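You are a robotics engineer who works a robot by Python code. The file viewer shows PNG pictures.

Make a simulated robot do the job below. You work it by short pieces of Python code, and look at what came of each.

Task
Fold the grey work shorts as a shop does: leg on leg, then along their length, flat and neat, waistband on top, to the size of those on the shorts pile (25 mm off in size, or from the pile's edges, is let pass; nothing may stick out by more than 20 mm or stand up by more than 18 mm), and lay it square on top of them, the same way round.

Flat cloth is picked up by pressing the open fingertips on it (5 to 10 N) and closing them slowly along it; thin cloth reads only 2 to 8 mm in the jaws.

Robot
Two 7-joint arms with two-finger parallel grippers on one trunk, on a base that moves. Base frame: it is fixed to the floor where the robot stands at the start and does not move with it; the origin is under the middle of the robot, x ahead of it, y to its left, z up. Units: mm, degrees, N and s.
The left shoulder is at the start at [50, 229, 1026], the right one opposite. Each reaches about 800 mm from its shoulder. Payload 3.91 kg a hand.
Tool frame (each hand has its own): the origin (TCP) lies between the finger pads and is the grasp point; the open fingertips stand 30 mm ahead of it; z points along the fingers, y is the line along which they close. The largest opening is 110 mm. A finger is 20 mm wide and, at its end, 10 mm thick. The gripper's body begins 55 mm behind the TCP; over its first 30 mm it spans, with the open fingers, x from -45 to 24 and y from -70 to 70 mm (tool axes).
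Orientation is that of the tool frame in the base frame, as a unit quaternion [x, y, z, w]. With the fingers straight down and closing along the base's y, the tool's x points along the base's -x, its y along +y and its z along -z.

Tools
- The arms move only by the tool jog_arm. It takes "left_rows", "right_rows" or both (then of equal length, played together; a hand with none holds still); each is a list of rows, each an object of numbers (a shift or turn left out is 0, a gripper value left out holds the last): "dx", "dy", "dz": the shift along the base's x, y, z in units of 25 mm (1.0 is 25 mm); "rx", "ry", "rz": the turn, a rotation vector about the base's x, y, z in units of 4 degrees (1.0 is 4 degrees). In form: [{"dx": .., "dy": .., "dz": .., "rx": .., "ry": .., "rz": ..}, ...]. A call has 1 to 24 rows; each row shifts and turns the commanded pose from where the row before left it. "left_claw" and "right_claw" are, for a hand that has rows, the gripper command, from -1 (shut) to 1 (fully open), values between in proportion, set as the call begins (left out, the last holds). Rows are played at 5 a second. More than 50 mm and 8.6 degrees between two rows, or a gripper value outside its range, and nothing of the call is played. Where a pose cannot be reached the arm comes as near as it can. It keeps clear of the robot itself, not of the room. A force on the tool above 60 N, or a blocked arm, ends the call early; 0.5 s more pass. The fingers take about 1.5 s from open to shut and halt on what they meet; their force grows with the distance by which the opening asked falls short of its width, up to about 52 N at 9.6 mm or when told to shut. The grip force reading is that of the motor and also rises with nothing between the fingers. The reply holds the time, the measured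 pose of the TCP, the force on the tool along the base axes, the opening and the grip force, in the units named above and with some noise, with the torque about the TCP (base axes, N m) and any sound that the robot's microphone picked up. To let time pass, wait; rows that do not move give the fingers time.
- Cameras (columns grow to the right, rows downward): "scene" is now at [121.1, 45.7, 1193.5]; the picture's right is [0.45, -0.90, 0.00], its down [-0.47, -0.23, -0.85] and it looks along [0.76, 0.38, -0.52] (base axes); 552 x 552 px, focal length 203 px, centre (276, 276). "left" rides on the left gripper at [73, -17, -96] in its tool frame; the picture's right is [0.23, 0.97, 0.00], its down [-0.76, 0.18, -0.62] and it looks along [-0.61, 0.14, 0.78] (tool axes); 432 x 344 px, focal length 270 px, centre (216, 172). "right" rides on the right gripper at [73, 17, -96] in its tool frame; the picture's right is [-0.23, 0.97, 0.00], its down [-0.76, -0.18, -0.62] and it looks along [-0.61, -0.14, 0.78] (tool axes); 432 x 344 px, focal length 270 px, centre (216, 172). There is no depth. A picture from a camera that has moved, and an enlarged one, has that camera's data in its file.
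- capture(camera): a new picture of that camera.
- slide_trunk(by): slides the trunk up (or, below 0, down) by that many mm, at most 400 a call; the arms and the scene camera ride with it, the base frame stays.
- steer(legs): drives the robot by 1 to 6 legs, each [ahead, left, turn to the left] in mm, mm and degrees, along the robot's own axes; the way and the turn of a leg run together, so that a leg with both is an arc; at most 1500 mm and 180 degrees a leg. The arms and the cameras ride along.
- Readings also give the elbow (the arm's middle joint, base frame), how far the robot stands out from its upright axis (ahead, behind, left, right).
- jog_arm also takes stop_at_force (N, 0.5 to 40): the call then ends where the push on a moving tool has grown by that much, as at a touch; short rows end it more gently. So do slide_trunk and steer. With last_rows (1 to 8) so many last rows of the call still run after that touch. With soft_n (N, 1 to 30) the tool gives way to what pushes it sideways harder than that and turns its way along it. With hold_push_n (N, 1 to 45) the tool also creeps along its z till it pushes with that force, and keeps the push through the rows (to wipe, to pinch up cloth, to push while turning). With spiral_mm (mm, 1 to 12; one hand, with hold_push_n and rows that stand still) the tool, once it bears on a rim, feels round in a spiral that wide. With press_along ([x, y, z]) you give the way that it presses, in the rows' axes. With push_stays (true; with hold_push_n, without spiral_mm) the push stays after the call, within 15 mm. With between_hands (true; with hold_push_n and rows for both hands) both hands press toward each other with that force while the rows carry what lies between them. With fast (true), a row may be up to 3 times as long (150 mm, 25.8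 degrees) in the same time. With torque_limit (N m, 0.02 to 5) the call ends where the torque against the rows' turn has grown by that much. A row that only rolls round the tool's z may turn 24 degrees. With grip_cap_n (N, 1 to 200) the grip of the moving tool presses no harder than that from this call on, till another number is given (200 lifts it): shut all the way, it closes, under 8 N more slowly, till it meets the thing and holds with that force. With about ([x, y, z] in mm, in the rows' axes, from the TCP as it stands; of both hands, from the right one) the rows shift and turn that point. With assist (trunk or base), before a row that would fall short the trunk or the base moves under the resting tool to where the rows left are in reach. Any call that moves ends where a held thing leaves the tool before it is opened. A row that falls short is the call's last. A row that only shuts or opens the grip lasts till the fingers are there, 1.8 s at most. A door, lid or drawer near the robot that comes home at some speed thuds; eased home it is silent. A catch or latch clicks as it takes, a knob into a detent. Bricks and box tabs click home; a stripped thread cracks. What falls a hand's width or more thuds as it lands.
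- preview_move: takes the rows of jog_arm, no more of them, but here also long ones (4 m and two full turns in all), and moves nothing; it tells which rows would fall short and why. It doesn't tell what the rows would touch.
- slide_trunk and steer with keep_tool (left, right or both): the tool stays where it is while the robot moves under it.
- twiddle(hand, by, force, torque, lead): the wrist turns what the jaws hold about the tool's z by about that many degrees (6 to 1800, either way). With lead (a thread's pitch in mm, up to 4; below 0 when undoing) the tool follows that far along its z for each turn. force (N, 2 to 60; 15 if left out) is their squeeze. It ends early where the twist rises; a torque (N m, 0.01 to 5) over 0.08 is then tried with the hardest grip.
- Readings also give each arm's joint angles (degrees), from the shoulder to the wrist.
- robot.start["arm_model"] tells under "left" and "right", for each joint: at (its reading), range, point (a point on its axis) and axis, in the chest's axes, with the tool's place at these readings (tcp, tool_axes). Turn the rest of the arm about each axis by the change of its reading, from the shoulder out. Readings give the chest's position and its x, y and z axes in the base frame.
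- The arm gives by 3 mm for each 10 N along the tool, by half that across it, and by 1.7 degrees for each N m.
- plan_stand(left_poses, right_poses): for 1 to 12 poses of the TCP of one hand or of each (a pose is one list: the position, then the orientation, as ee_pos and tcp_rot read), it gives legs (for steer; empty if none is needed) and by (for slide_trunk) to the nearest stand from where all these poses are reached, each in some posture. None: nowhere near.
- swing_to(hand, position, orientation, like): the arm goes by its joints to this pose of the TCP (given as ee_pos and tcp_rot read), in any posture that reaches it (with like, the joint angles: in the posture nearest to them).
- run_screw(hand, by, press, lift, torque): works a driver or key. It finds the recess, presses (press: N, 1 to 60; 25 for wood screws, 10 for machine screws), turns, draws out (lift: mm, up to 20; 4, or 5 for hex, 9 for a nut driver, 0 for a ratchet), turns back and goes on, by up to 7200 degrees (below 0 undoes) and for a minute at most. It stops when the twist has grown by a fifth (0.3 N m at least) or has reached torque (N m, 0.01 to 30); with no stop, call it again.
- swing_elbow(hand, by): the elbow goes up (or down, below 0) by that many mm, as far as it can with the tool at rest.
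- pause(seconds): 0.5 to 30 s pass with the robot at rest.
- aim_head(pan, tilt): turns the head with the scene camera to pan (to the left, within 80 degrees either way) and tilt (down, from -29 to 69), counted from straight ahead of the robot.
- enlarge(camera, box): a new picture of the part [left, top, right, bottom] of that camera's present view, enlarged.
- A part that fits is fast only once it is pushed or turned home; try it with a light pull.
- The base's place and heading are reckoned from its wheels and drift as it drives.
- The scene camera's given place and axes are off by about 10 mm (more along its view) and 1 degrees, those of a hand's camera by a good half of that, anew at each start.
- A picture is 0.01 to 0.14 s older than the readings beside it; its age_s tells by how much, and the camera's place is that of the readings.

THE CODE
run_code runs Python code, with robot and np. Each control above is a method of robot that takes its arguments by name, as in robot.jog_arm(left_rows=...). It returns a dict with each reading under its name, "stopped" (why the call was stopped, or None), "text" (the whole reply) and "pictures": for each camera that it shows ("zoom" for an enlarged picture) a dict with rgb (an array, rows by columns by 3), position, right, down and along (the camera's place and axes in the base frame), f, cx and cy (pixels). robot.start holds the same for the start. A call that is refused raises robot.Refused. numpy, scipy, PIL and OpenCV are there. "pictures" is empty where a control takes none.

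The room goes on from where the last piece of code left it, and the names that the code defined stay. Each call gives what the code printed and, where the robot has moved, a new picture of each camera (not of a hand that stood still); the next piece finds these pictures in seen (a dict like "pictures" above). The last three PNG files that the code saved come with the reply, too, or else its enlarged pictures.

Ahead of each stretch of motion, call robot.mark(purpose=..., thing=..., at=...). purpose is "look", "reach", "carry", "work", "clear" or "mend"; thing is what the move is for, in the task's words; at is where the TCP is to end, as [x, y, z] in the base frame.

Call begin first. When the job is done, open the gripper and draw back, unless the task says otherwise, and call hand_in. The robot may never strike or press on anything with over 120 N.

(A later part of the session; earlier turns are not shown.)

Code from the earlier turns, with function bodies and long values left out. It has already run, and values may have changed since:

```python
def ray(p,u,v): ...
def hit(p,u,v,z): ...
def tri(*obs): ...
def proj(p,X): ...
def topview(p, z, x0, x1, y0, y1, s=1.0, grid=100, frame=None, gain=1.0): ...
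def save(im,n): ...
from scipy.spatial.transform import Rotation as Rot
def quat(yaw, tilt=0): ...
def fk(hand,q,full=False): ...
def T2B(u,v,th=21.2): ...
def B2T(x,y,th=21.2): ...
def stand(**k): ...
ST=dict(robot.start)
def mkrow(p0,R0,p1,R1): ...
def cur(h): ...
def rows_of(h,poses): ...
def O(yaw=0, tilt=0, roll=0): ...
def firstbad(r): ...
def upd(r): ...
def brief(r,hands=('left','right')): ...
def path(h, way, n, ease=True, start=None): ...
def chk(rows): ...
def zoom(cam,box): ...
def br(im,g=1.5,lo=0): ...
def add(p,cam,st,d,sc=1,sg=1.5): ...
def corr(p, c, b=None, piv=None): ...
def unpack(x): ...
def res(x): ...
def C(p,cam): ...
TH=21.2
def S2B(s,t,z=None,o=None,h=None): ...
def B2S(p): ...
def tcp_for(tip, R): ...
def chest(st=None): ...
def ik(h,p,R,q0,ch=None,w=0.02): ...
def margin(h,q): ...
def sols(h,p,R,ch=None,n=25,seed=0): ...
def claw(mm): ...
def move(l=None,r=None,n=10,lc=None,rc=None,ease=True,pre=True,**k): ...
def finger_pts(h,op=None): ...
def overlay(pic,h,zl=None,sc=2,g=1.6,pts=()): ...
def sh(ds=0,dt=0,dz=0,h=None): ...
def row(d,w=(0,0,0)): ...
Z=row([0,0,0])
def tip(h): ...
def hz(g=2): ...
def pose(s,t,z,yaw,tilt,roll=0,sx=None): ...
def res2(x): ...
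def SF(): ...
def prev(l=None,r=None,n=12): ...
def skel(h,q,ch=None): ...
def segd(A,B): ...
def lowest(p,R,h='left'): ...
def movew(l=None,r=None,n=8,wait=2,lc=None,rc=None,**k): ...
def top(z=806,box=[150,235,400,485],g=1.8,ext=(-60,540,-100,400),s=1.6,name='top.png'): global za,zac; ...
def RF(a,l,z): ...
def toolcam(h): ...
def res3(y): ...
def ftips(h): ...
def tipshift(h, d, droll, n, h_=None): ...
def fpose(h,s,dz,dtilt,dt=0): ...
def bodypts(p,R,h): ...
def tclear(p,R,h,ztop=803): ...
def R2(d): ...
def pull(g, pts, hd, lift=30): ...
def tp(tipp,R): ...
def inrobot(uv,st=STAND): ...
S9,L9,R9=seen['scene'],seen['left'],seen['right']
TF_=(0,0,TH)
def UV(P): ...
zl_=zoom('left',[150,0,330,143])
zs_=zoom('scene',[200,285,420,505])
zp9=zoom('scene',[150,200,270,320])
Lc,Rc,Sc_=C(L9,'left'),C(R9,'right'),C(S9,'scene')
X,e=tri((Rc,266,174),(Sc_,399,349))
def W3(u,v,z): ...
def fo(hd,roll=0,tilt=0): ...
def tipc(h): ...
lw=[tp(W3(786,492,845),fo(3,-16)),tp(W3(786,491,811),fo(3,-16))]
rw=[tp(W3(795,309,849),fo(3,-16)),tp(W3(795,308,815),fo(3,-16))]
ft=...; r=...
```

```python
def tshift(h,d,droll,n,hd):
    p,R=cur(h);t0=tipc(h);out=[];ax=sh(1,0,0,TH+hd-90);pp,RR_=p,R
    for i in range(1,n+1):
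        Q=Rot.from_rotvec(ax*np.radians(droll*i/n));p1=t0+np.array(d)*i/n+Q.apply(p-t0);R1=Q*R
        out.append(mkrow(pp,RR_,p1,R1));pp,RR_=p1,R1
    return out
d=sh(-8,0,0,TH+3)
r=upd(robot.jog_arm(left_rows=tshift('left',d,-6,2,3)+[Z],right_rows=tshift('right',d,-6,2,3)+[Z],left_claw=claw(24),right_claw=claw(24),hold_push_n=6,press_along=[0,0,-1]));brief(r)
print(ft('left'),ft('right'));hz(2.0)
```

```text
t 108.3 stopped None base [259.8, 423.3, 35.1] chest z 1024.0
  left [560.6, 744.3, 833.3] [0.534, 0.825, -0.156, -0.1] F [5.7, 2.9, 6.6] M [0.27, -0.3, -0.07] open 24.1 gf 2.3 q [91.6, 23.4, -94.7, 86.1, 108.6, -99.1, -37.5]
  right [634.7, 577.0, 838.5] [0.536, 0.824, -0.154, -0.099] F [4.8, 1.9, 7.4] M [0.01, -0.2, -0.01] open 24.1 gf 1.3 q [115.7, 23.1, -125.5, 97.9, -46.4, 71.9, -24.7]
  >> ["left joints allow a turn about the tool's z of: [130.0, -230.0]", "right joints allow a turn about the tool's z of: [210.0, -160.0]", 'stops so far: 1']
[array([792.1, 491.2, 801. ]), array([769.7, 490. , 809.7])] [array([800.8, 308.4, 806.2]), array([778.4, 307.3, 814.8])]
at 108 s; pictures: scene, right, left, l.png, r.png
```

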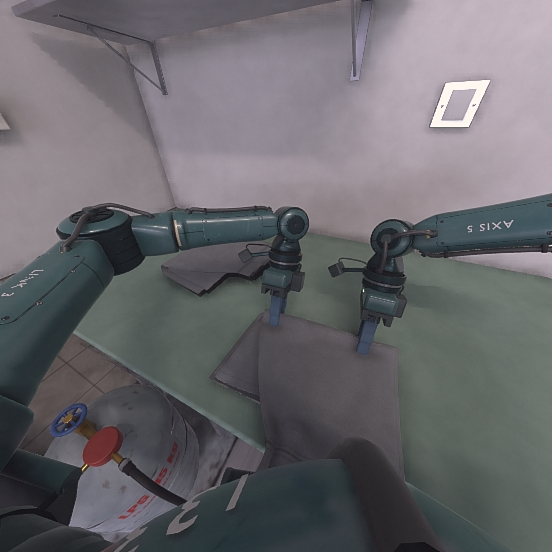

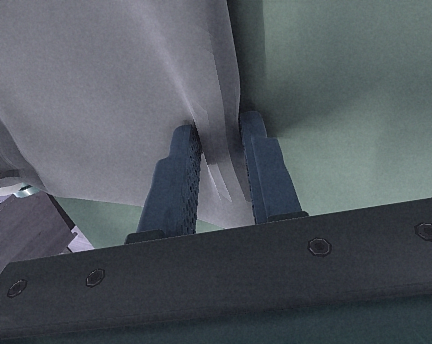

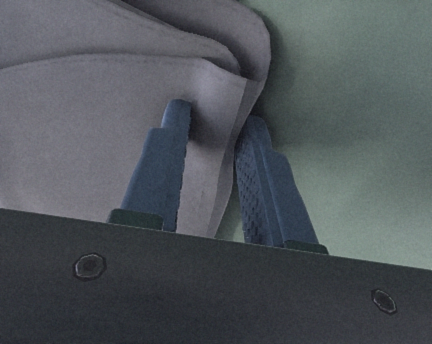

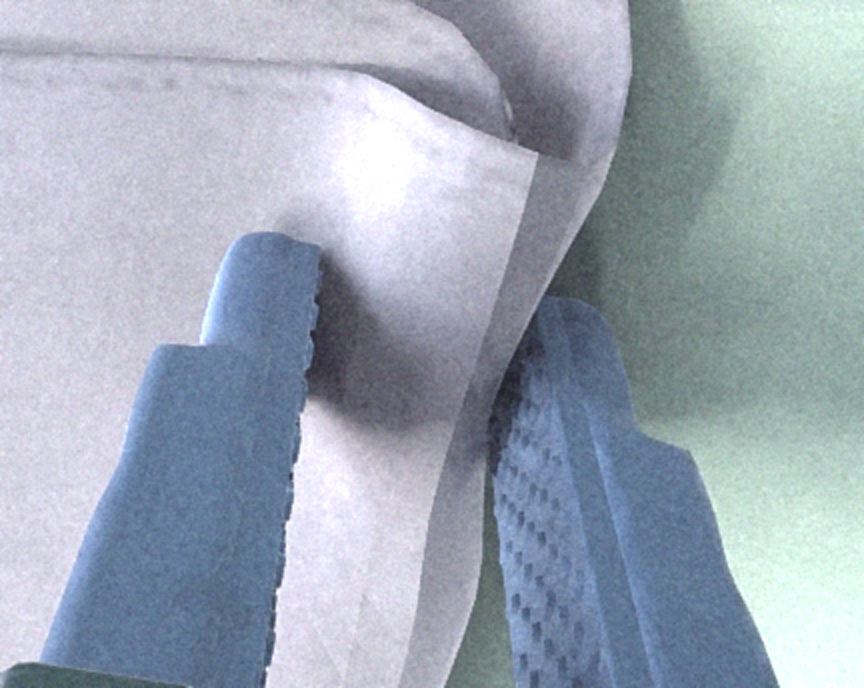

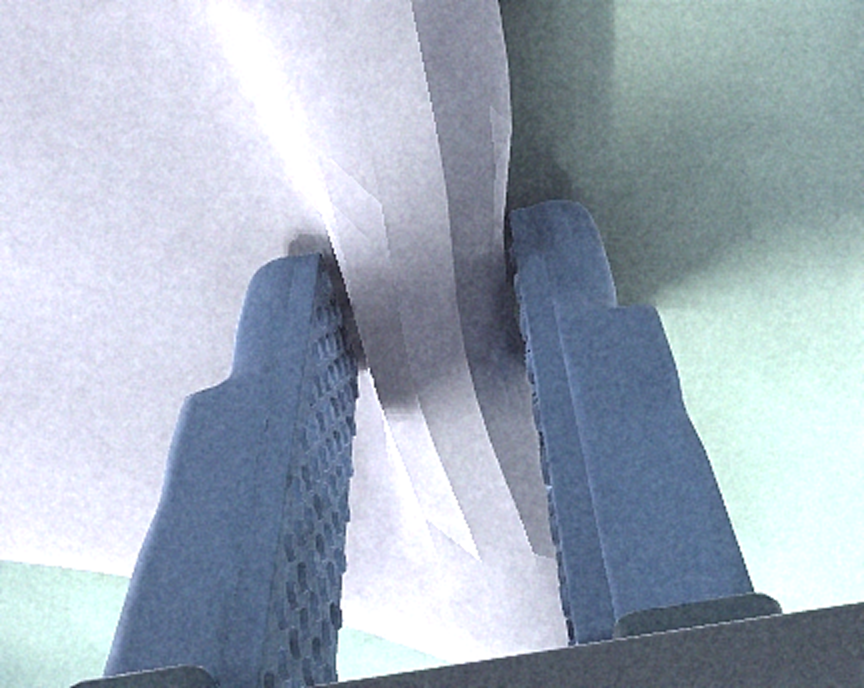

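```python
d=sh(-4,0,0,TH+3)
r=upd(robot.jog_arm(left_rows=tshift('left',d,-5,2,3)+[Z]*4,right_rows=tshift('right',d,-5,2,3)+[Z]*4,left_claw=-1,right_claw=-1,grip_cap_n=25,hold_push_n=5,press_along=[0,0,-1]));brief(r)
print(ft('left'),ft('right'));hz(2.0)
```

```text
t 110.1 stopped None base [259.8, 423.3, 35.1] chest z 1024.0
  left [557.8, 742.3, 833.2] [0.529, 0.816, -0.196, -0.125] F [3.2, -0.3, 7.2] M [0.04, -0.04, 0.0] open 8.8 gf 22.5 q [90.5, 21.5, -94.7, 81.8, 111.9, -102.9, -39.0]
  right [631.8, 576.2, 838.7] [0.529, 0.816, -0.194, -0.126] F [2.3, 2.1, 7.0] M [-0.08, 0.06, 0.03] open 9.2 gf 27.4 q [112.9, 23.0, -124.2, 94.3, -42.8, 76.0, -27.6]
  >> ["left joints allow a turn about the tool's z of: [130.0, -230.0]", "right joints allow a turn about the tool's z of: [210.0, -160.0]", 'stops so far: 1']
[array([778.9, 489.8, 804.5]), array([771. , 489.4, 808.4])] [array([788. , 308.3, 809.8]), array([779.8, 307.9, 814. ])]
at 110 s; pictures: scene, right, left, l.png, r.png
```

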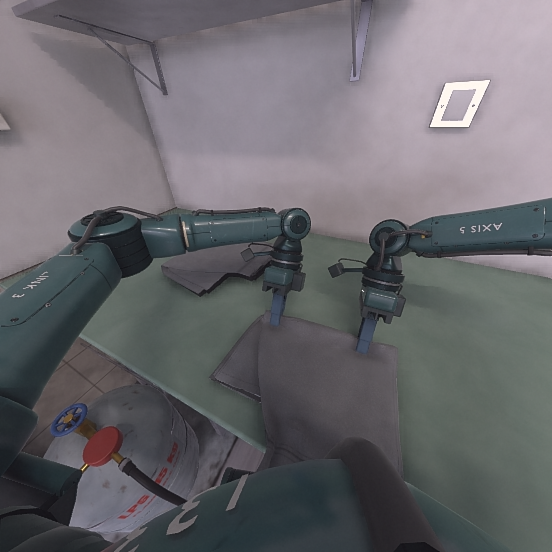

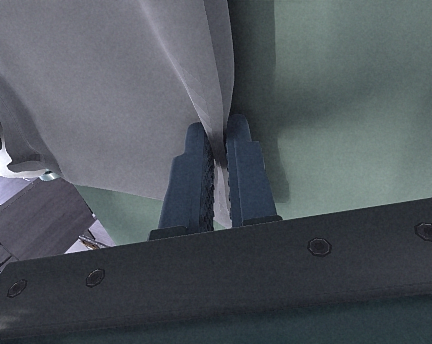

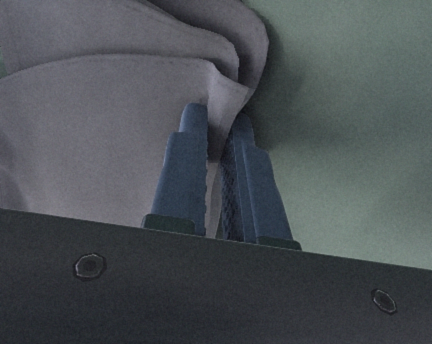

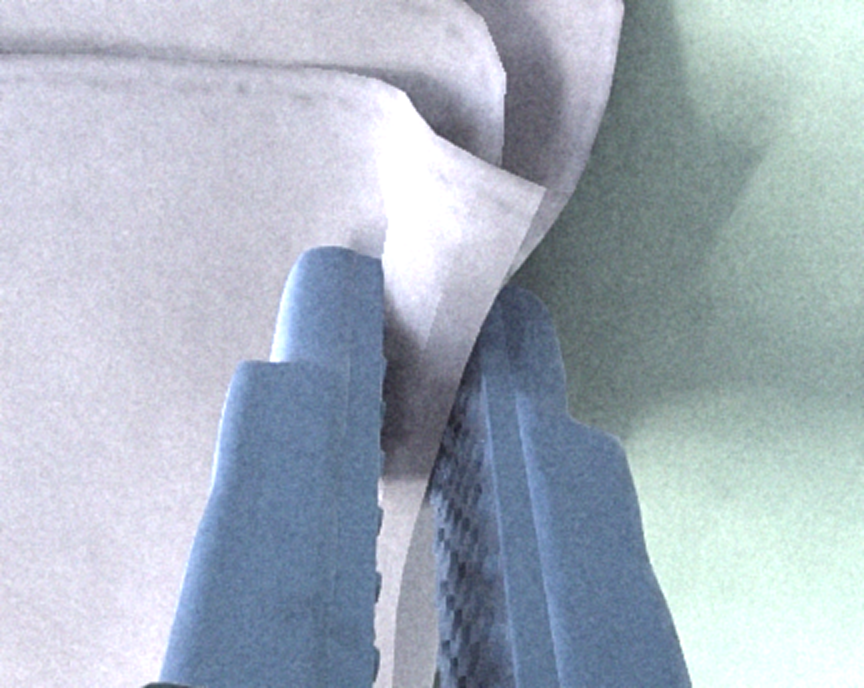

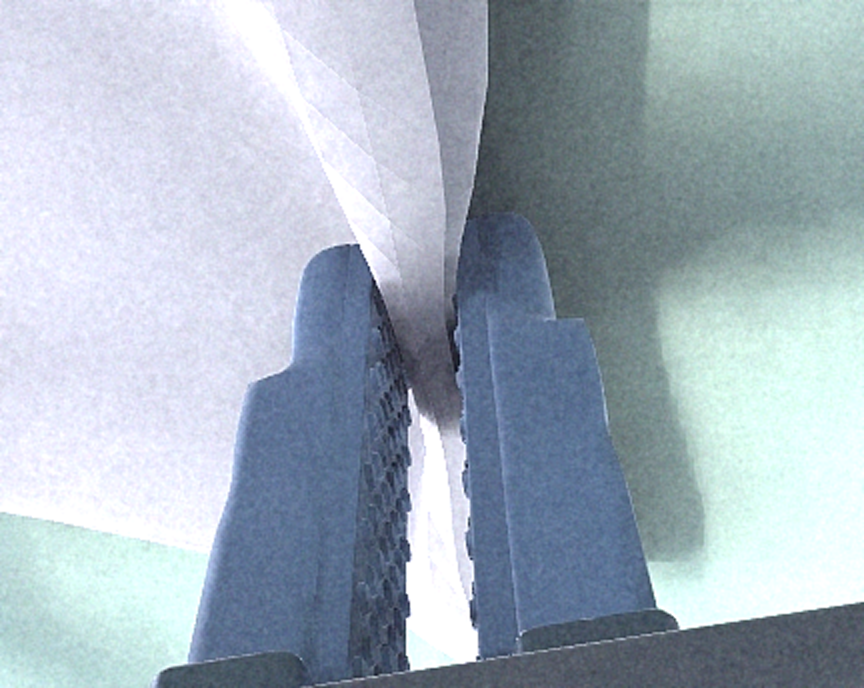

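```python
TL0,TR0=UV(tipc('left')),UV(tipc('right'));M0=(TL0[:2]+TR0[:2])/2;HS=np.linalg.norm(TL0[:2]-TR0[:2])/2-0.7;print(TL0,TR0,M0,HS)
def stage1(R1,hd1,rollR,n=24,zend=62):
    M1=np.array(R1)+R2(hd1)@[0,HS]
    P=np.array([M0,M0+R2(15)@[110,0],M1-R2(80)@[130,0],M1])
    ss=np.linspace(0,1,200);B=np.array([(1-s)**3*P[0]+3*s*(1-s)**2*P[1]+3*s*s*(1-s)*P[2]+s**3*P[3] for s in ss])
    Ls=np.r_[0,np.cumsum(np.linalg.norm(np.diff(B,axis=0),axis=1))]
    e=np.arange(1,n+1)/n;e=0.55*e+0.45*(1-np.cos(np.pi*e))/2
    Ms=np.c_[np.interp(e*Ls[-1],Ls,B[:,0]),np.interp(e*Ls[-1],Ls,B[:,1])]
    hs=[];hd=3;pv=M0
    for m in Ms: hd=pull(np.array([-26,150.]),[pv,m],hd,lift=60);hs.append(hd);pv=m
    nat=hs[-1];hs=3+(np.array(hs)-3)*(hd1-3)/(nat-3)
    Lp,Rp=[],[]
    for m,hd,s in zip(Ms,hs,e*Ls[-1]):
        dz=np.interp(s,[0,15,60,150,Ls[-1]-50,Ls[-1]],[0,22,55,72,72,zend])
        ro=np.interp(s,[0,100,Ls[-1]],[-27,-20,rollR])
        Lp.append(tp(W3(*(m+R2(hd)@[0,HS]),TL0[2]+dz),fo(hd,-27)));Rp.append(tp(W3(*(m-R2(hd)@[0,HS]),TR0[2]+dz),fo(hd,ro)))
    return Lp,Rp,Ms,hs,nat
for R1,hd1,ro in (((1000,615),58,30),((1000,615),58,38),((1005,630),58,38),((1005,645),58,45)):
    Lp,Rp,Ms,hs,nat=stage1(R1,hd1,ro)
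    a=dict(left_rows=rows_of('left',Lp),right_rows=rows_of('right',Rp))
    print(R1,hd1,ro,'natural',round(nat,1),chk(a['right_rows']),robot.preview_move(**a)['text'][:200])
print(np.c_[Ms,hs].round(0)[::3])
```

```text
[774.9 489.6 806.4] [783.9 308.1 811.9] [779.4  398.85] 90.16150174854035
(1000, 615) 58 30 natural 54.9 (np.float64(20.07175409765786), np.float64(5.264021087235448)) right hand would fall short: row 22, 24 (row 22: joint 2 at its end (1 is at the shoulder); short by 7.0 mm and 1.0 degrees; no clear posture reaches the last pose from here; it does with the base 100
(1000, 615) 58 38 natural 54.9 (np.float64(19.794512483394033), np.float64(5.71861689488565)) every row is in reach
(1005, 630) 58 38 natural 56.2 (np.float64(20.607102985848595), np.float64(5.632520992988574)) every row is in reach
(1005, 645) 58 45 natural 57.8 (np.float64(20.90366980208729), np.float64(5.97892302362546)) every row is in reach
[[788. 401.   3.]
 [818. 416.   7.]
 [850. 446.  14.]
 [877. 489.  24.]
 [896. 540.  35.]
 [909. 592.  44.]
 [919. 638.  51.]
 [925. 674.  56.]]
at 110 s; pictures: scene
```

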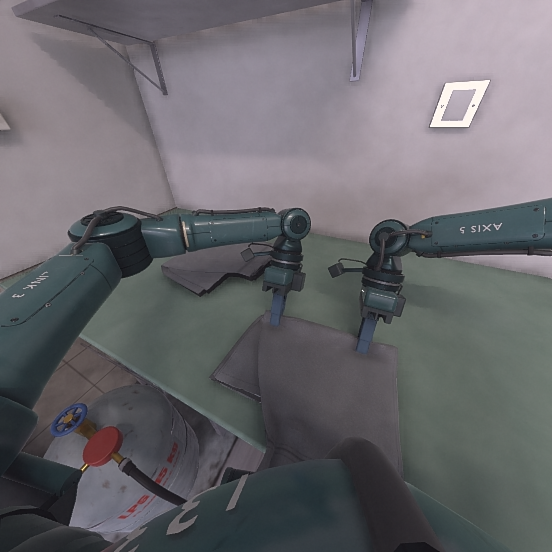

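```python
Lp,Rp,Ms,hs,nat=stage1((1005,646),58,45,n=28)
robot.mark(purpose="carry",thing="folded grey work shorts, onto the shorts pile",at=np.round(Rp[-1][0]).tolist())
a=dict(left_rows=rows_of('left',Lp[:13]),right_rows=rows_of('right',Rp[:13]))
r=upd(robot.jog_arm(**a));brief(r)
print(UV(tipc('left')),UV(tipc('right')))
zs_=zoom('scene',[150,210,420,480]);save(overlay(zs_,None,g=1.8,sc=1.7),'s.png')
```

```text
t 113.4 stopped None base [259.8, 423.3, 35.1] chest z 1023.7
  left [580.6, 863.6, 902.6] [0.339, 0.911, -0.219, -0.082] F [0.1, -1.4, -0.4] M [0.08, -0.12, -0.06] open 7.3 gf 33.3 q [97.6, 25.3, -95.4, 58.4, 117.7, -109.8, -38.9]
  right [710.7, 736.6, 910.4] [0.347, 0.937, -0.039, -0.015] F [-1.1, 0.2, -1.2] M [-0.05, 0.01, -0.06] open 6.8 gf 37.1 q [110.9, -2.1, -117.9, 50.7, -53.2, 87.2, -59.1]
  >> ["left joints allow a turn about the tool's z of: [130.0, -230.0]", "right joints allow a turn about the tool's z of: [240.0, -110.0]", 'stops so far: 1']
[841.5 588.8 875.9] [926.8 428.6 880.5]
at 114 s; pictures: scene, right, left, s.png
```

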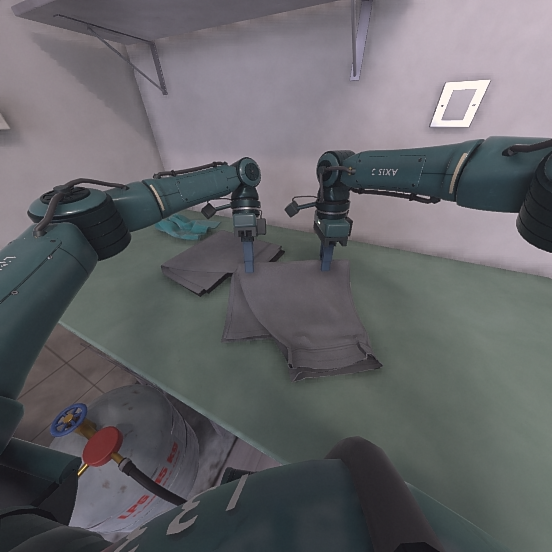

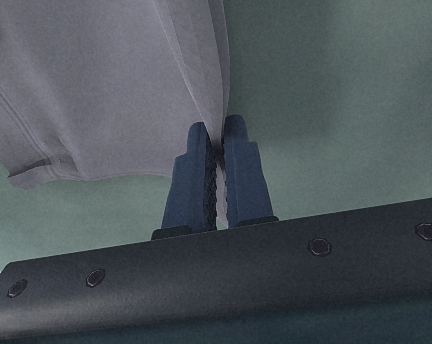

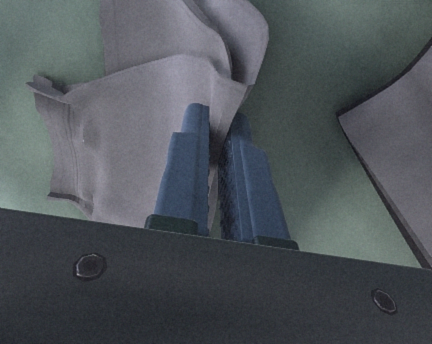

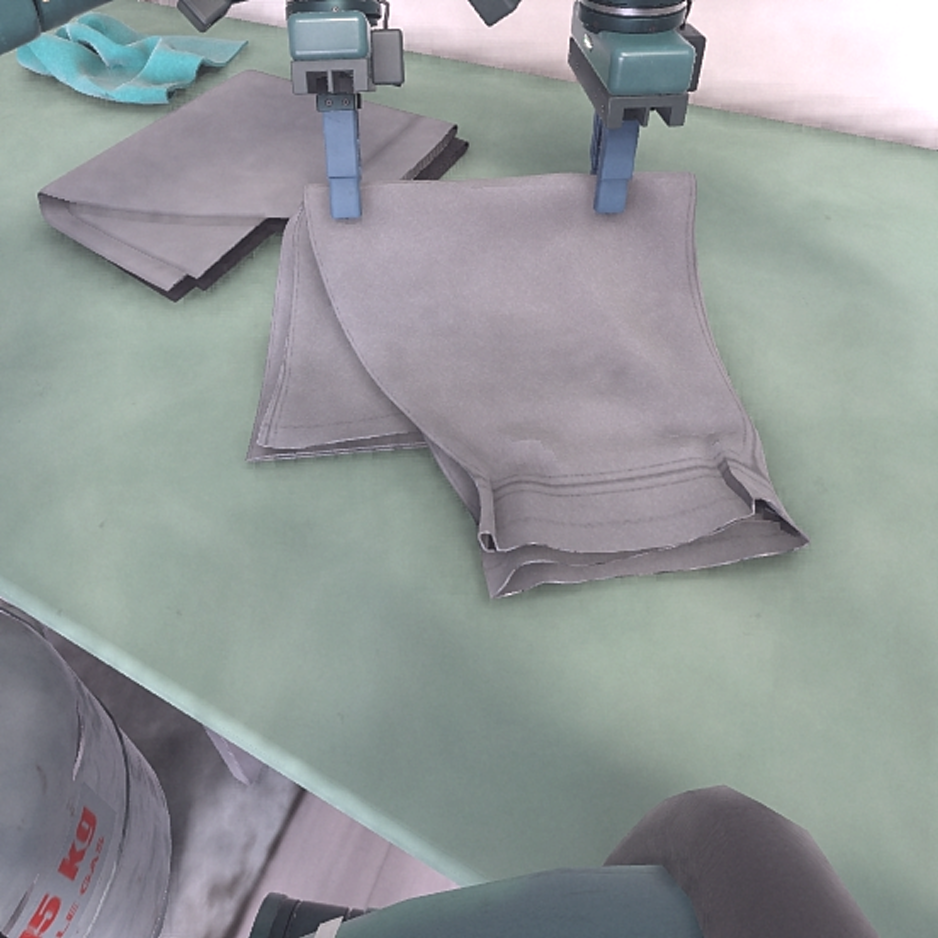

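```python
a=dict(left_rows=rows_of('left',Lp[13:]),right_rows=rows_of('right',Rp[13:]))
t=robot.preview_move(**a)['text'];print(t)
if 'fall short' not in t:
    r=upd(robot.jog_arm(**a));brief(r)
    print(UV(tipc('left')),UV(tipc('right')))
    zs_=zoom('scene',[130,180,350,400]);save(overlay(zs_,None,g=1.8,sc=1.7),'s.png')
    save(topview(C(zs_,'scene'),806,560,1150,330,950,1.5,frame=TF_,gain=1.7,grid=50),'top.png')
```

```text
every row is in reach
t 117.5 stopped None base [259.8, 423.3, 35.1] chest z 1023.9
  left [529.2, 1012.8, 894.8] [0.09, 0.968, -0.234, -0.023] F [0.9, -1.8, -0.5] M [0.08, -0.12, -0.05] open 7.2 gf 31.9 q [95.7, 32.6, -95.5, 34.9, 115.5, -110.8, -39.3]
  right [699.1, 944.3, 894.8] [0.088, 0.92, 0.38, 0.036] F [-1.2, -0.8, -0.6] M [-0.13, 0.07, 0.0] open 6.5 gf 35.1 q [96.7, -17.0, -110.2, 31.0, -69.5, 39.6, -87.4]
  >> ["left joints allow a turn about the tool's z of: [130.0, -220.0]", "right joints allow a turn about the tool's z of: [270.0, -80.0]", 'stops so far: 1']
[852.3 741.3 868.1] [1004.5  645.5  873.5]
at 118 s; pictures: scene, right, left, s.png, top.png
```

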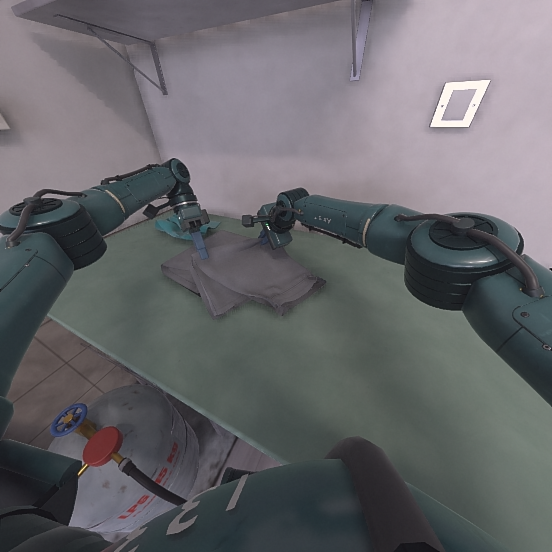

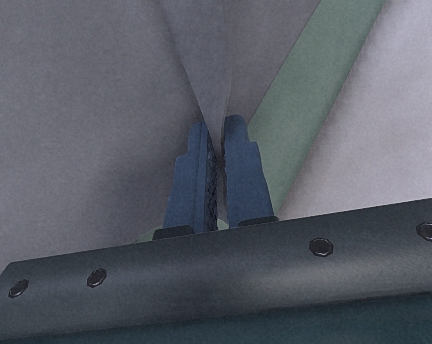

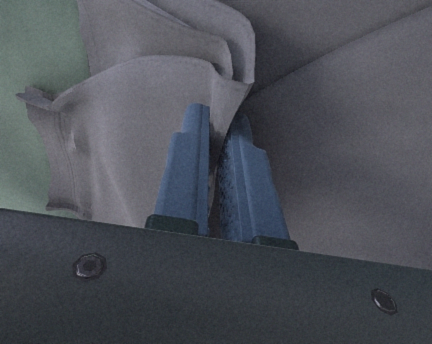

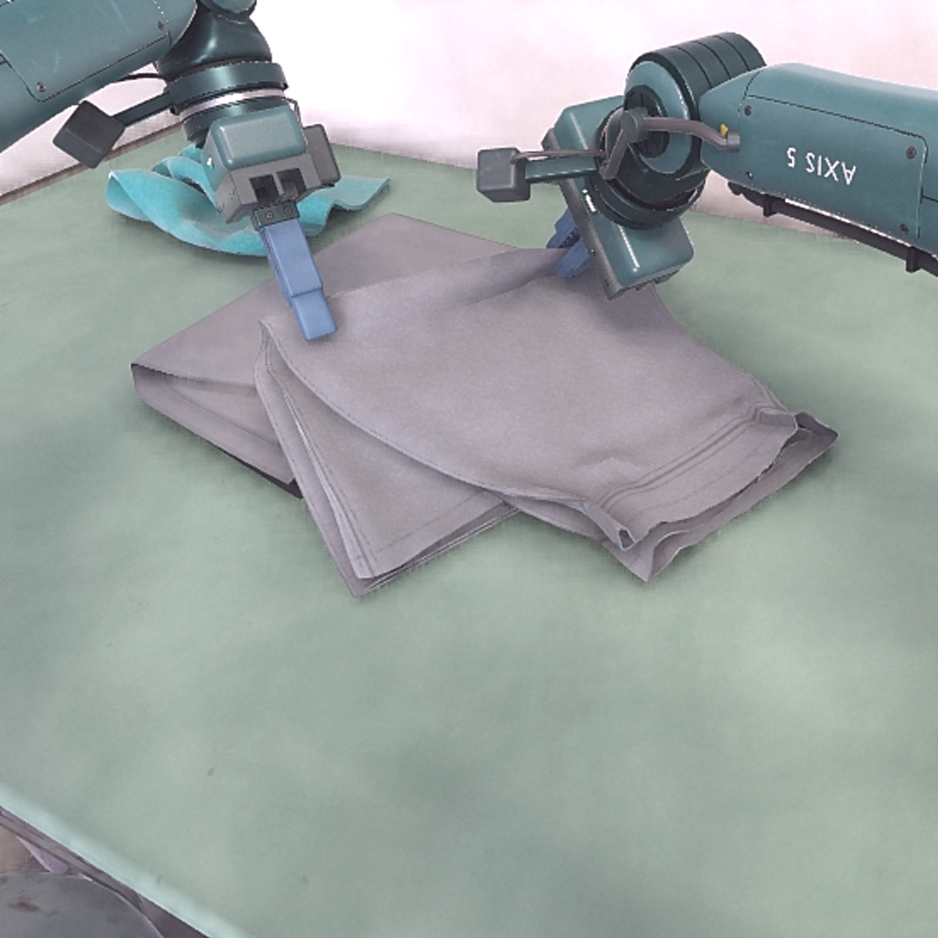

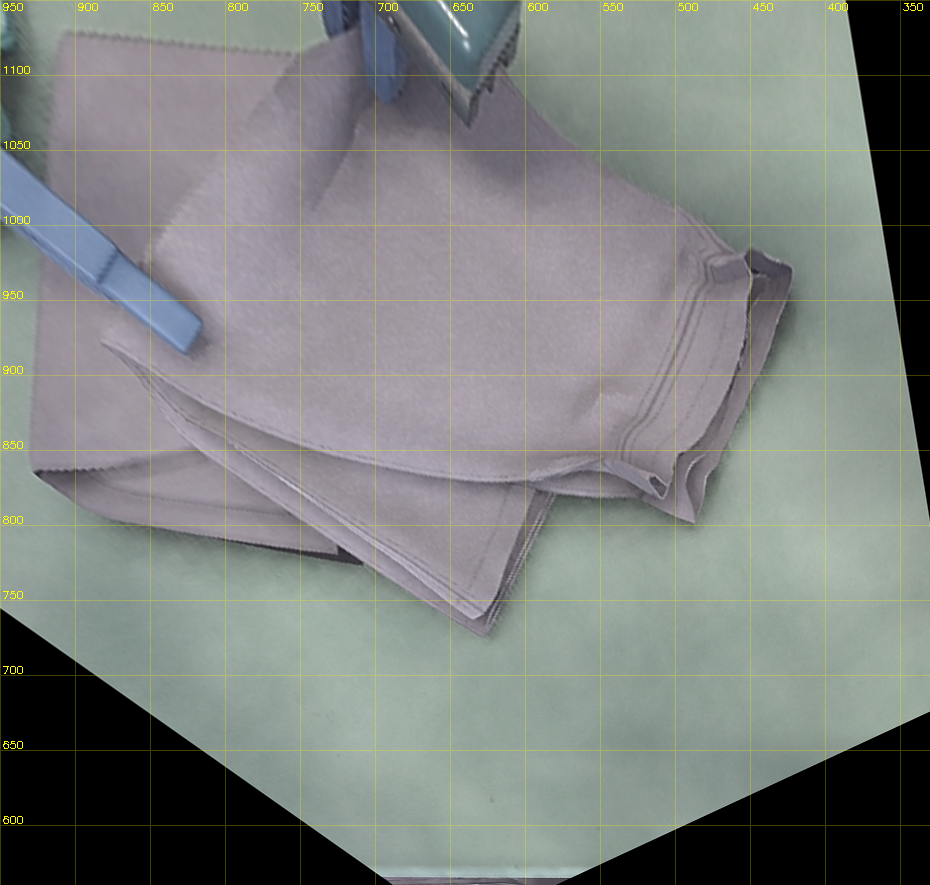

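```python
FT=np.array([1095,880.]);HT=85.7
Rt=UV(tipc('right'))[:2]+R2(58)@[10,0]
for hd1 in (58,62):
  for y in (110,120,130,140):
    g=np.array([-26.,y]);a=Rt+R2(58)@[0,y-70];b=FT+R2(HT)@g
    mid=(a+b)/2
    print(hd1,y,np.round(a),np.round(b),[round(pull(g,[a,mid+[du,0],b],hd1,lift=li),1) for du,li in((0,30),(0,60),(40,30),(-40,30))])
zr_=zoom('right',[100,0,400,240]);save(overlay(zr_,None,g=2.2),'r.png')
zb=zoom('scene',[180,205,300,290]);save(overlay(zb,None,g=2,sc=1.7),'s.png')
```

```text
58 110 [976. 675.] [983. 862.] [np.float64(91.1), np.float64(91.2), np.float64(95.0), np.float64(83.7)]
58 120 [967. 680.] [973. 863.] [np.float64(87.3), np.float64(87.3), np.float64(91.1), np.float64(80.3)]
58 130 [959. 686.] [963. 864.] [np.float64(83.2), np.float64(83.1), np.float64(87.0), np.float64(76.7)]
58 140 [950. 691.] [953. 865.] [np.float64(79.1), np.float64(78.8), np.float64(82.9), np.float64(73.1)]
62 110 [976. 675.] [983. 862.] [np.float64(92.6), np.float64(92.7), np.float64(96.6), np.float64(85.4)]
62 120 [967. 680.] [973. 863.] [np.float64(88.8), np.float64(88.8), np.float64(92.7), np.float64(82.0)]
62 130 [959. 686.] [963. 864.] [np.float64(84.6), np.float64(84.5), np.float64(88.6), np.float64(78.4)]
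62 140 [950. 691.] [953. 865.] [np.float64(80.4), np.float64(80.2), np.float64(84.4), np.float64(74.8)]
at 121 s; pictures: r.png, s.png
```

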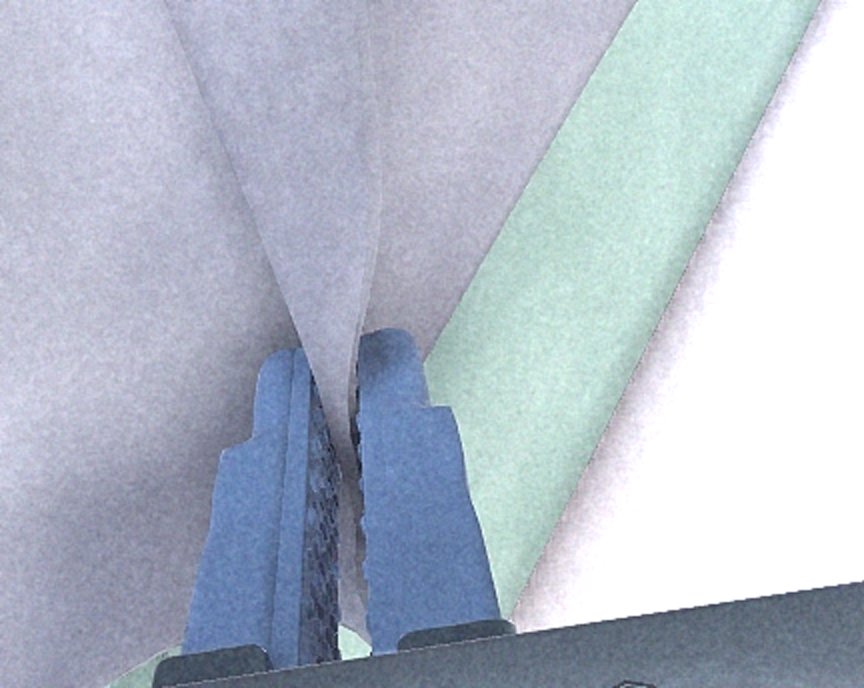

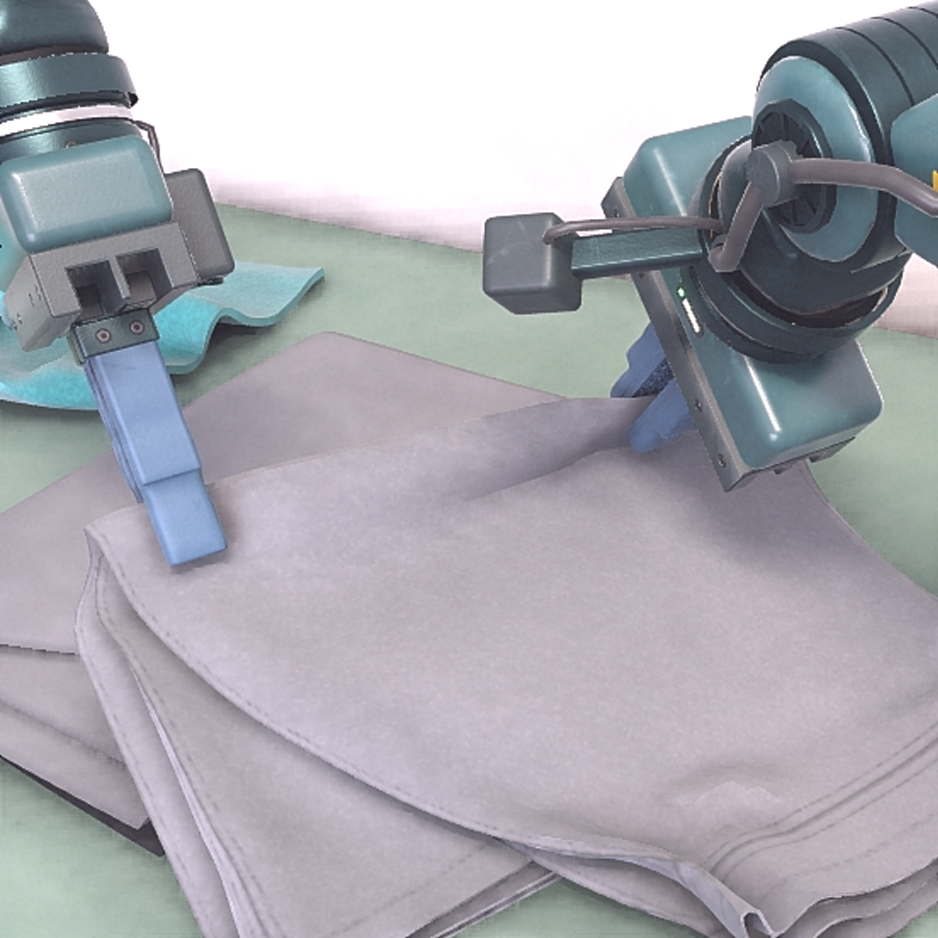

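```python
PL,PR=UV(tipc('left')),UV(tipc('right'))
f=R2(58)@[9,0]
l1=tp(W3(*(PL[:2]+f),846),fo(58,-27));r1=tp(W3(*(PR[:2]+f*0.8),851),fo(58,45))
def lslide(y,z,roll,tilt): return tp(W3(*(PR[:2]+f+R2(58)@[0,y-70]),z),fo(58,roll,tilt))
for ro,ti in ((-12,28),(-20,28),(-20,35),(-27,35)):
    Lq=path('left',[l1],3)+path('left',[lslide(190,843,(ro-27)/2,ti*.6),lslide(124,843,ro,ti)],10,start=l1)
    Rq=path('right',[r1],3)+[r1]*10
    print(ro,ti,robot.preview_move(left_rows=rows_of('left',Lq),right_rows=rows_of('right',Rq))['text'][:220])
# and the end of the draw
for ro,ti in ((-12,28),(-25,28),(-25,38),(-35,38)):
    e=tp(W3(972,866,838),fo(86,ro,ti));q,er=ik('left',*e,np.array(ST['left_joint angles']));print(ro,ti,np.round(q),round(er,1),round(lowest(*e)))
```

```text
-12 28 every row is in reach
-20 28 every row is in reach
-20 35 every row is in reach
-27 35 every row is in reach
-12 28 [ 90.  28. -90.   8. 116. -75. -39.] 1.1 879
-25 28 [ 88.  30. -76.   8. 113. -80. -37.] 23.3 866
-25 38 [ 86.  32. -81.   8. 125. -75. -41.] 1.6 852
-35 38 [ 84.  34. -75.   8. 127. -78. -38.] 17.1 841
at 124 s; pictures: scene
```

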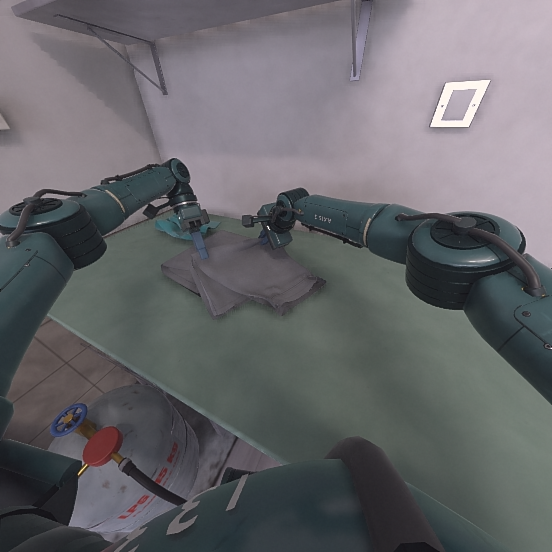

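```python
r=move([l1],[r1],n=3)
if r:
    robot.mark(purpose="reach",thing="middle of the fold edge of the grey work shorts",at=np.round(lslide(124,842,-12,37)[0]).tolist())
    r=movew([lslide(215,842,-22,10),lslide(170,840,-16,26),lslide(124,842,-12,37)],None,n=10,wait=1,lc=30)
    hz(2.2);zb=zoom('scene',[170,195,300,300]);save(overlay(zb,None,g=2,sc=1.7),'s.png')
```

```text
t 124.8 stopped None base [259.7, 423.2, 35.1] chest z 1024.1
  left [530.7, 1021.4, 873.0] [0.091, 0.968, -0.234, -0.022] F [1.1, -2.0, 0.2] M [0.03, -0.1, -0.05] open 7.2 gf 32.1 q [93.1, 29.9, -95.5, 28.4, 114.0, -110.2, -43.8]
  right [699.7, 951.3, 875.9] [0.087, 0.918, 0.384, 0.037] F [-1.9, -0.2, 6.6] M [0.04, 0.01, 0.01] open 6.5 gf 35.9 q [93.0, -19.9, -109.4, 24.8, -69.3, 38.8, -91.4]
  >> ["left joints allow a turn about the tool's z of: [130.0, -220.0]", "right joints allow a turn about the tool's z of: [270.0, -80.0]", 'stops so far: 1']
t 128.5 stopped None base [259.8, 423.3, 35.1] chest z 1025.3
  left [634.8, 993.1, 865.2] [0.054, 0.942, -0.127, 0.305] F [-0.4, -0.5, 1.0] M [-0.02, 0.03, -0.02] open 30.3 gf 0.3 q [88.1, 44.2, -88.9, 62.8, 117.3, -61.9, -30.4]
  >> ["left joints allow a turn about the tool's z of: [140.0, -220.0]", 'stops so far: 1']
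at 128 s; pictures: scene, right, left, l.png, r.png, s.png
```

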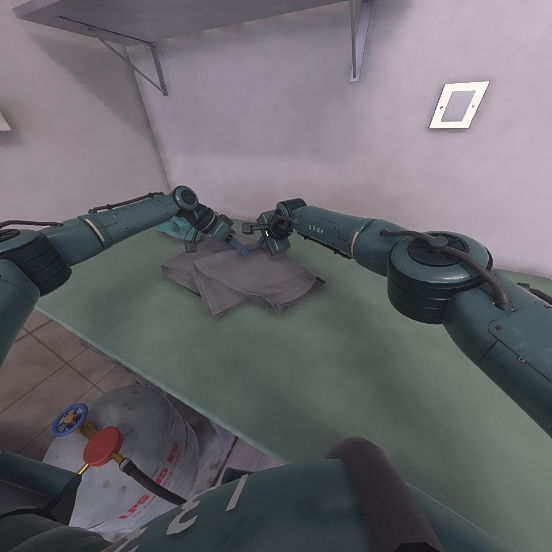

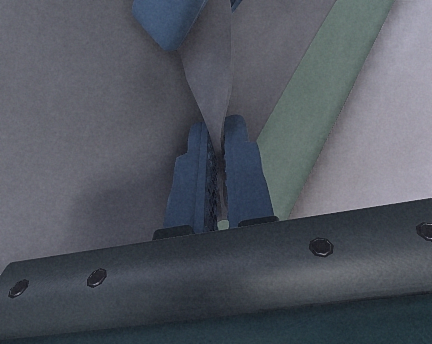

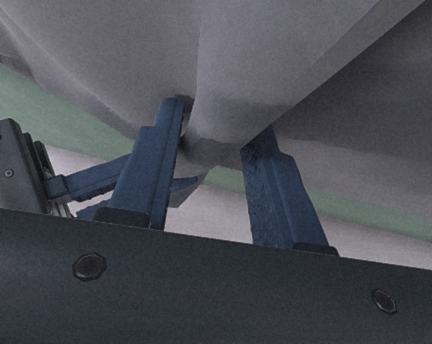

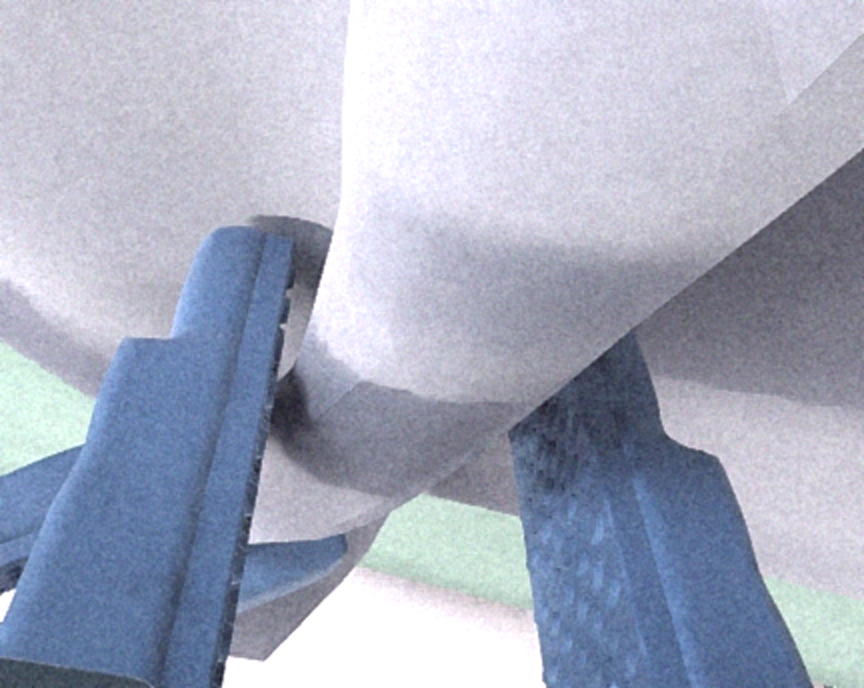

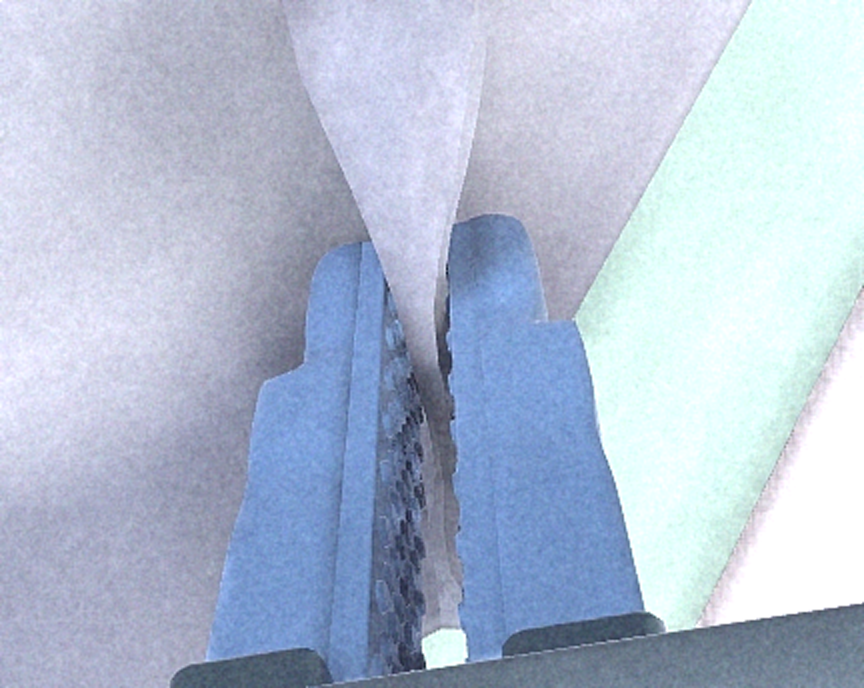

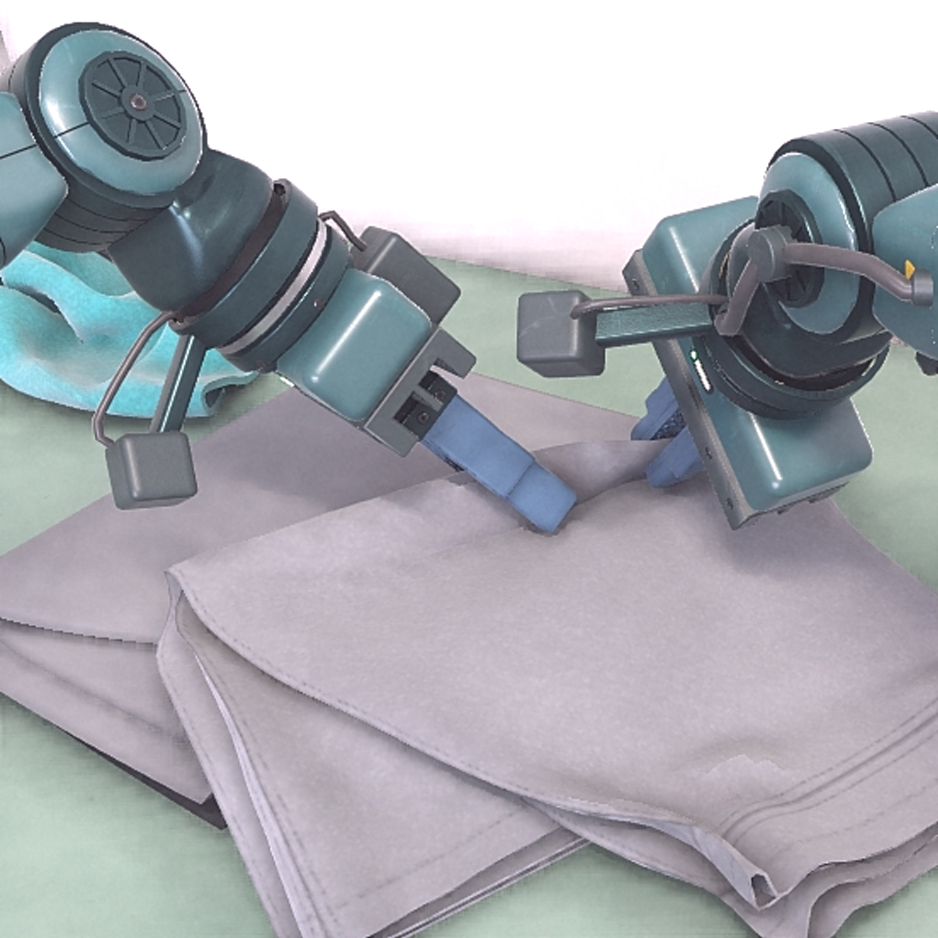

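```python
r=upd(robot.jog_arm(left_rows=[Z],left_claw=-1,grip_cap_n=25));brief(r,['left'])
print('right F',r['right_contact_force'])
if r['left_opening']>5:
    PRn=UV(tipc('right'))
    rw=[tp(W3(*(PRn[:2]+R2(58)@[-14,-2]),PRn[2]+24),fo(58,45)),tp(W3(*(PRn[:2]+R2(58)@[-50,-12]),PRn[2]+70),fo(56,40)),tp(W3(880,330,935),fo(45,12,10))]
    robot.mark(purpose="clear",thing="folded grey work shorts",at=np.round(rw[-1][0]).tolist())
    a=[row([0,0,5]),row([0,0,4])]
    p,R=cur('right');a=a+rows_of('right',path('right',rw,13,start=(p+[0,0,9],R)))
    a[2]=mkrow(p+[0,0,9],R,*path('right',rw,13,start=(p+[0,0,9],R))[0])
    t=robot.preview_move(right_rows=a)['text'];print(chk(a),t)
    if 'fall short' not in t:
        r=upd(robot.jog_arm(right_rows=a,right_claw=claw(28)));brief(r)
        zb=zoom('scene',[150,190,340,340]);save(overlay(zb,None,g=2,sc=1.7),'s.png')
```

```text
t 130.0 stopped None base [259.8, 423.3, 35.1] chest z 1025.3
  left [635.1, 992.5, 866.3] [0.056, 0.942, -0.126, 0.307] F [1.9, -1.3, 2.8] M [-0.07, 0.04, -0.03] open 9.4 gf 23.1 q [88.1, 44.3, -88.7, 63.0, 117.2, -61.9, -30.6]
  >> ["left joints allow a turn about the tool's z of: [140.0, -220.0]", 'stops so far: 1']
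right F [-2.3, 0.7, 5.9]
(np.float64(34.975809994074666), np.float64(4.203810936100622)) every row is in reach
t 133.5 stopped None base [259.8, 423.3, 35.1] chest z 1024.4
  left [635.0, 993.3, 866.3] [0.055, 0.942, -0.127, 0.306] F [-0.3, -1.7, 3.3] M [-0.08, 0.0, 0.05] open 9.3 gf 21.9 q [88.1, 44.3, -88.6, 62.9, 117.3, -62.0, -30.5]
  right [694.9, 622.0, 960.8] [0.213, 0.968, 0.081, 0.104] F [0.0, 0.0, -0.2] M [-0.01, 0.0, -0.01] open 28.5 gf 0.1 q [135.6, 20.6, -124.7, 101.4, -64.9, 66.8, -54.2]
  >> ["right joints allow a turn about the tool's z of: [240.0, -120.0]", 'stops so far: 1']
at 133 s; pictures: scene, right, left, s.png
```

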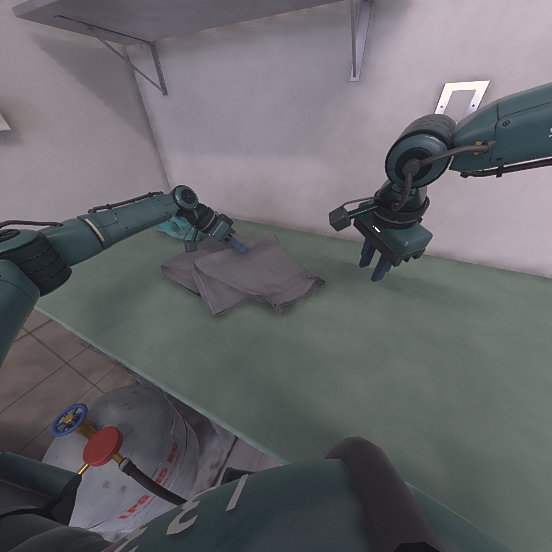

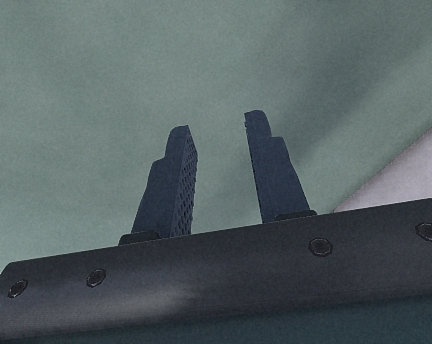

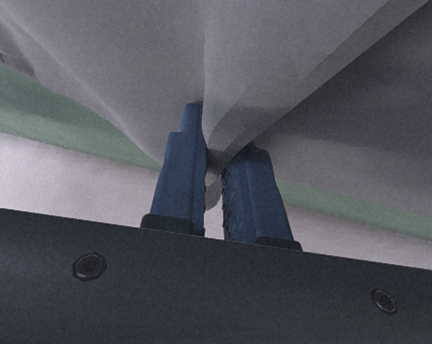

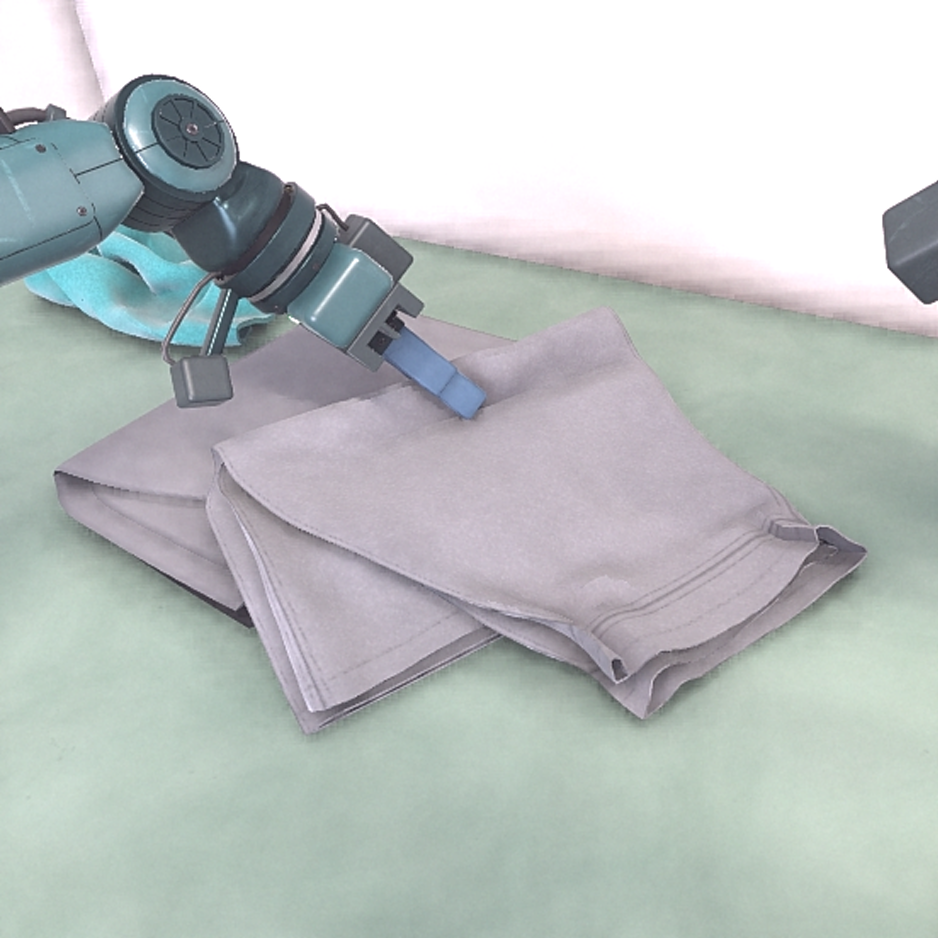

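```python
P1=UV(tipc('left'));print(P1)
Pend=np.array([970,862.])
robot.mark(purpose="carry",thing="folded grey work shorts, square onto the shorts pile",at=np.round(tp(W3(*Pend,843),fo(86,-12,37))[0]).tolist())
def lp(u,v,z,hd,roll=-12,tilt=37): return tp(W3(u,v,z),fo(hd,roll,tilt))
r=move([lp(P1[0]+2,P1[1]+8,853,59,-16),lp(P1[0]+5,P1[1]+80,856,73,-16)],None,n=9)
def look(z=826,box=[140,190,340,340]):
    global zb,zbc
    zb=zoom('scene',box);zbc=C(zb,'scene');save(overlay(zb,None,g=1.9,sc=1.7),'s.png');save(topview(zbc,z,680,1180,420,960,1.7,frame=TF_,gain=1.7,grid=50),'top.png')
look()
```

```text
[964.  682.7 842.9]
t 136.1 stopped None base [259.8, 423.3, 35.1] chest z 1025.0
  left [609.3, 1065.7, 877.8] [-0.079, 0.937, -0.12, 0.318] F [0.5, -1.2, -0.6] M [-0.03, 0.07, -0.08] open 8.2 gf 31.3 q [89.3, 46.4, -88.7, 54.1, 118.7, -62.6, -25.1]
  >> ["left joints allow a turn about the tool's z of: [150.0, -210.0]", 'stops so far: 1']
at 136 s; pictures: scene, left, s.png, top.png
```

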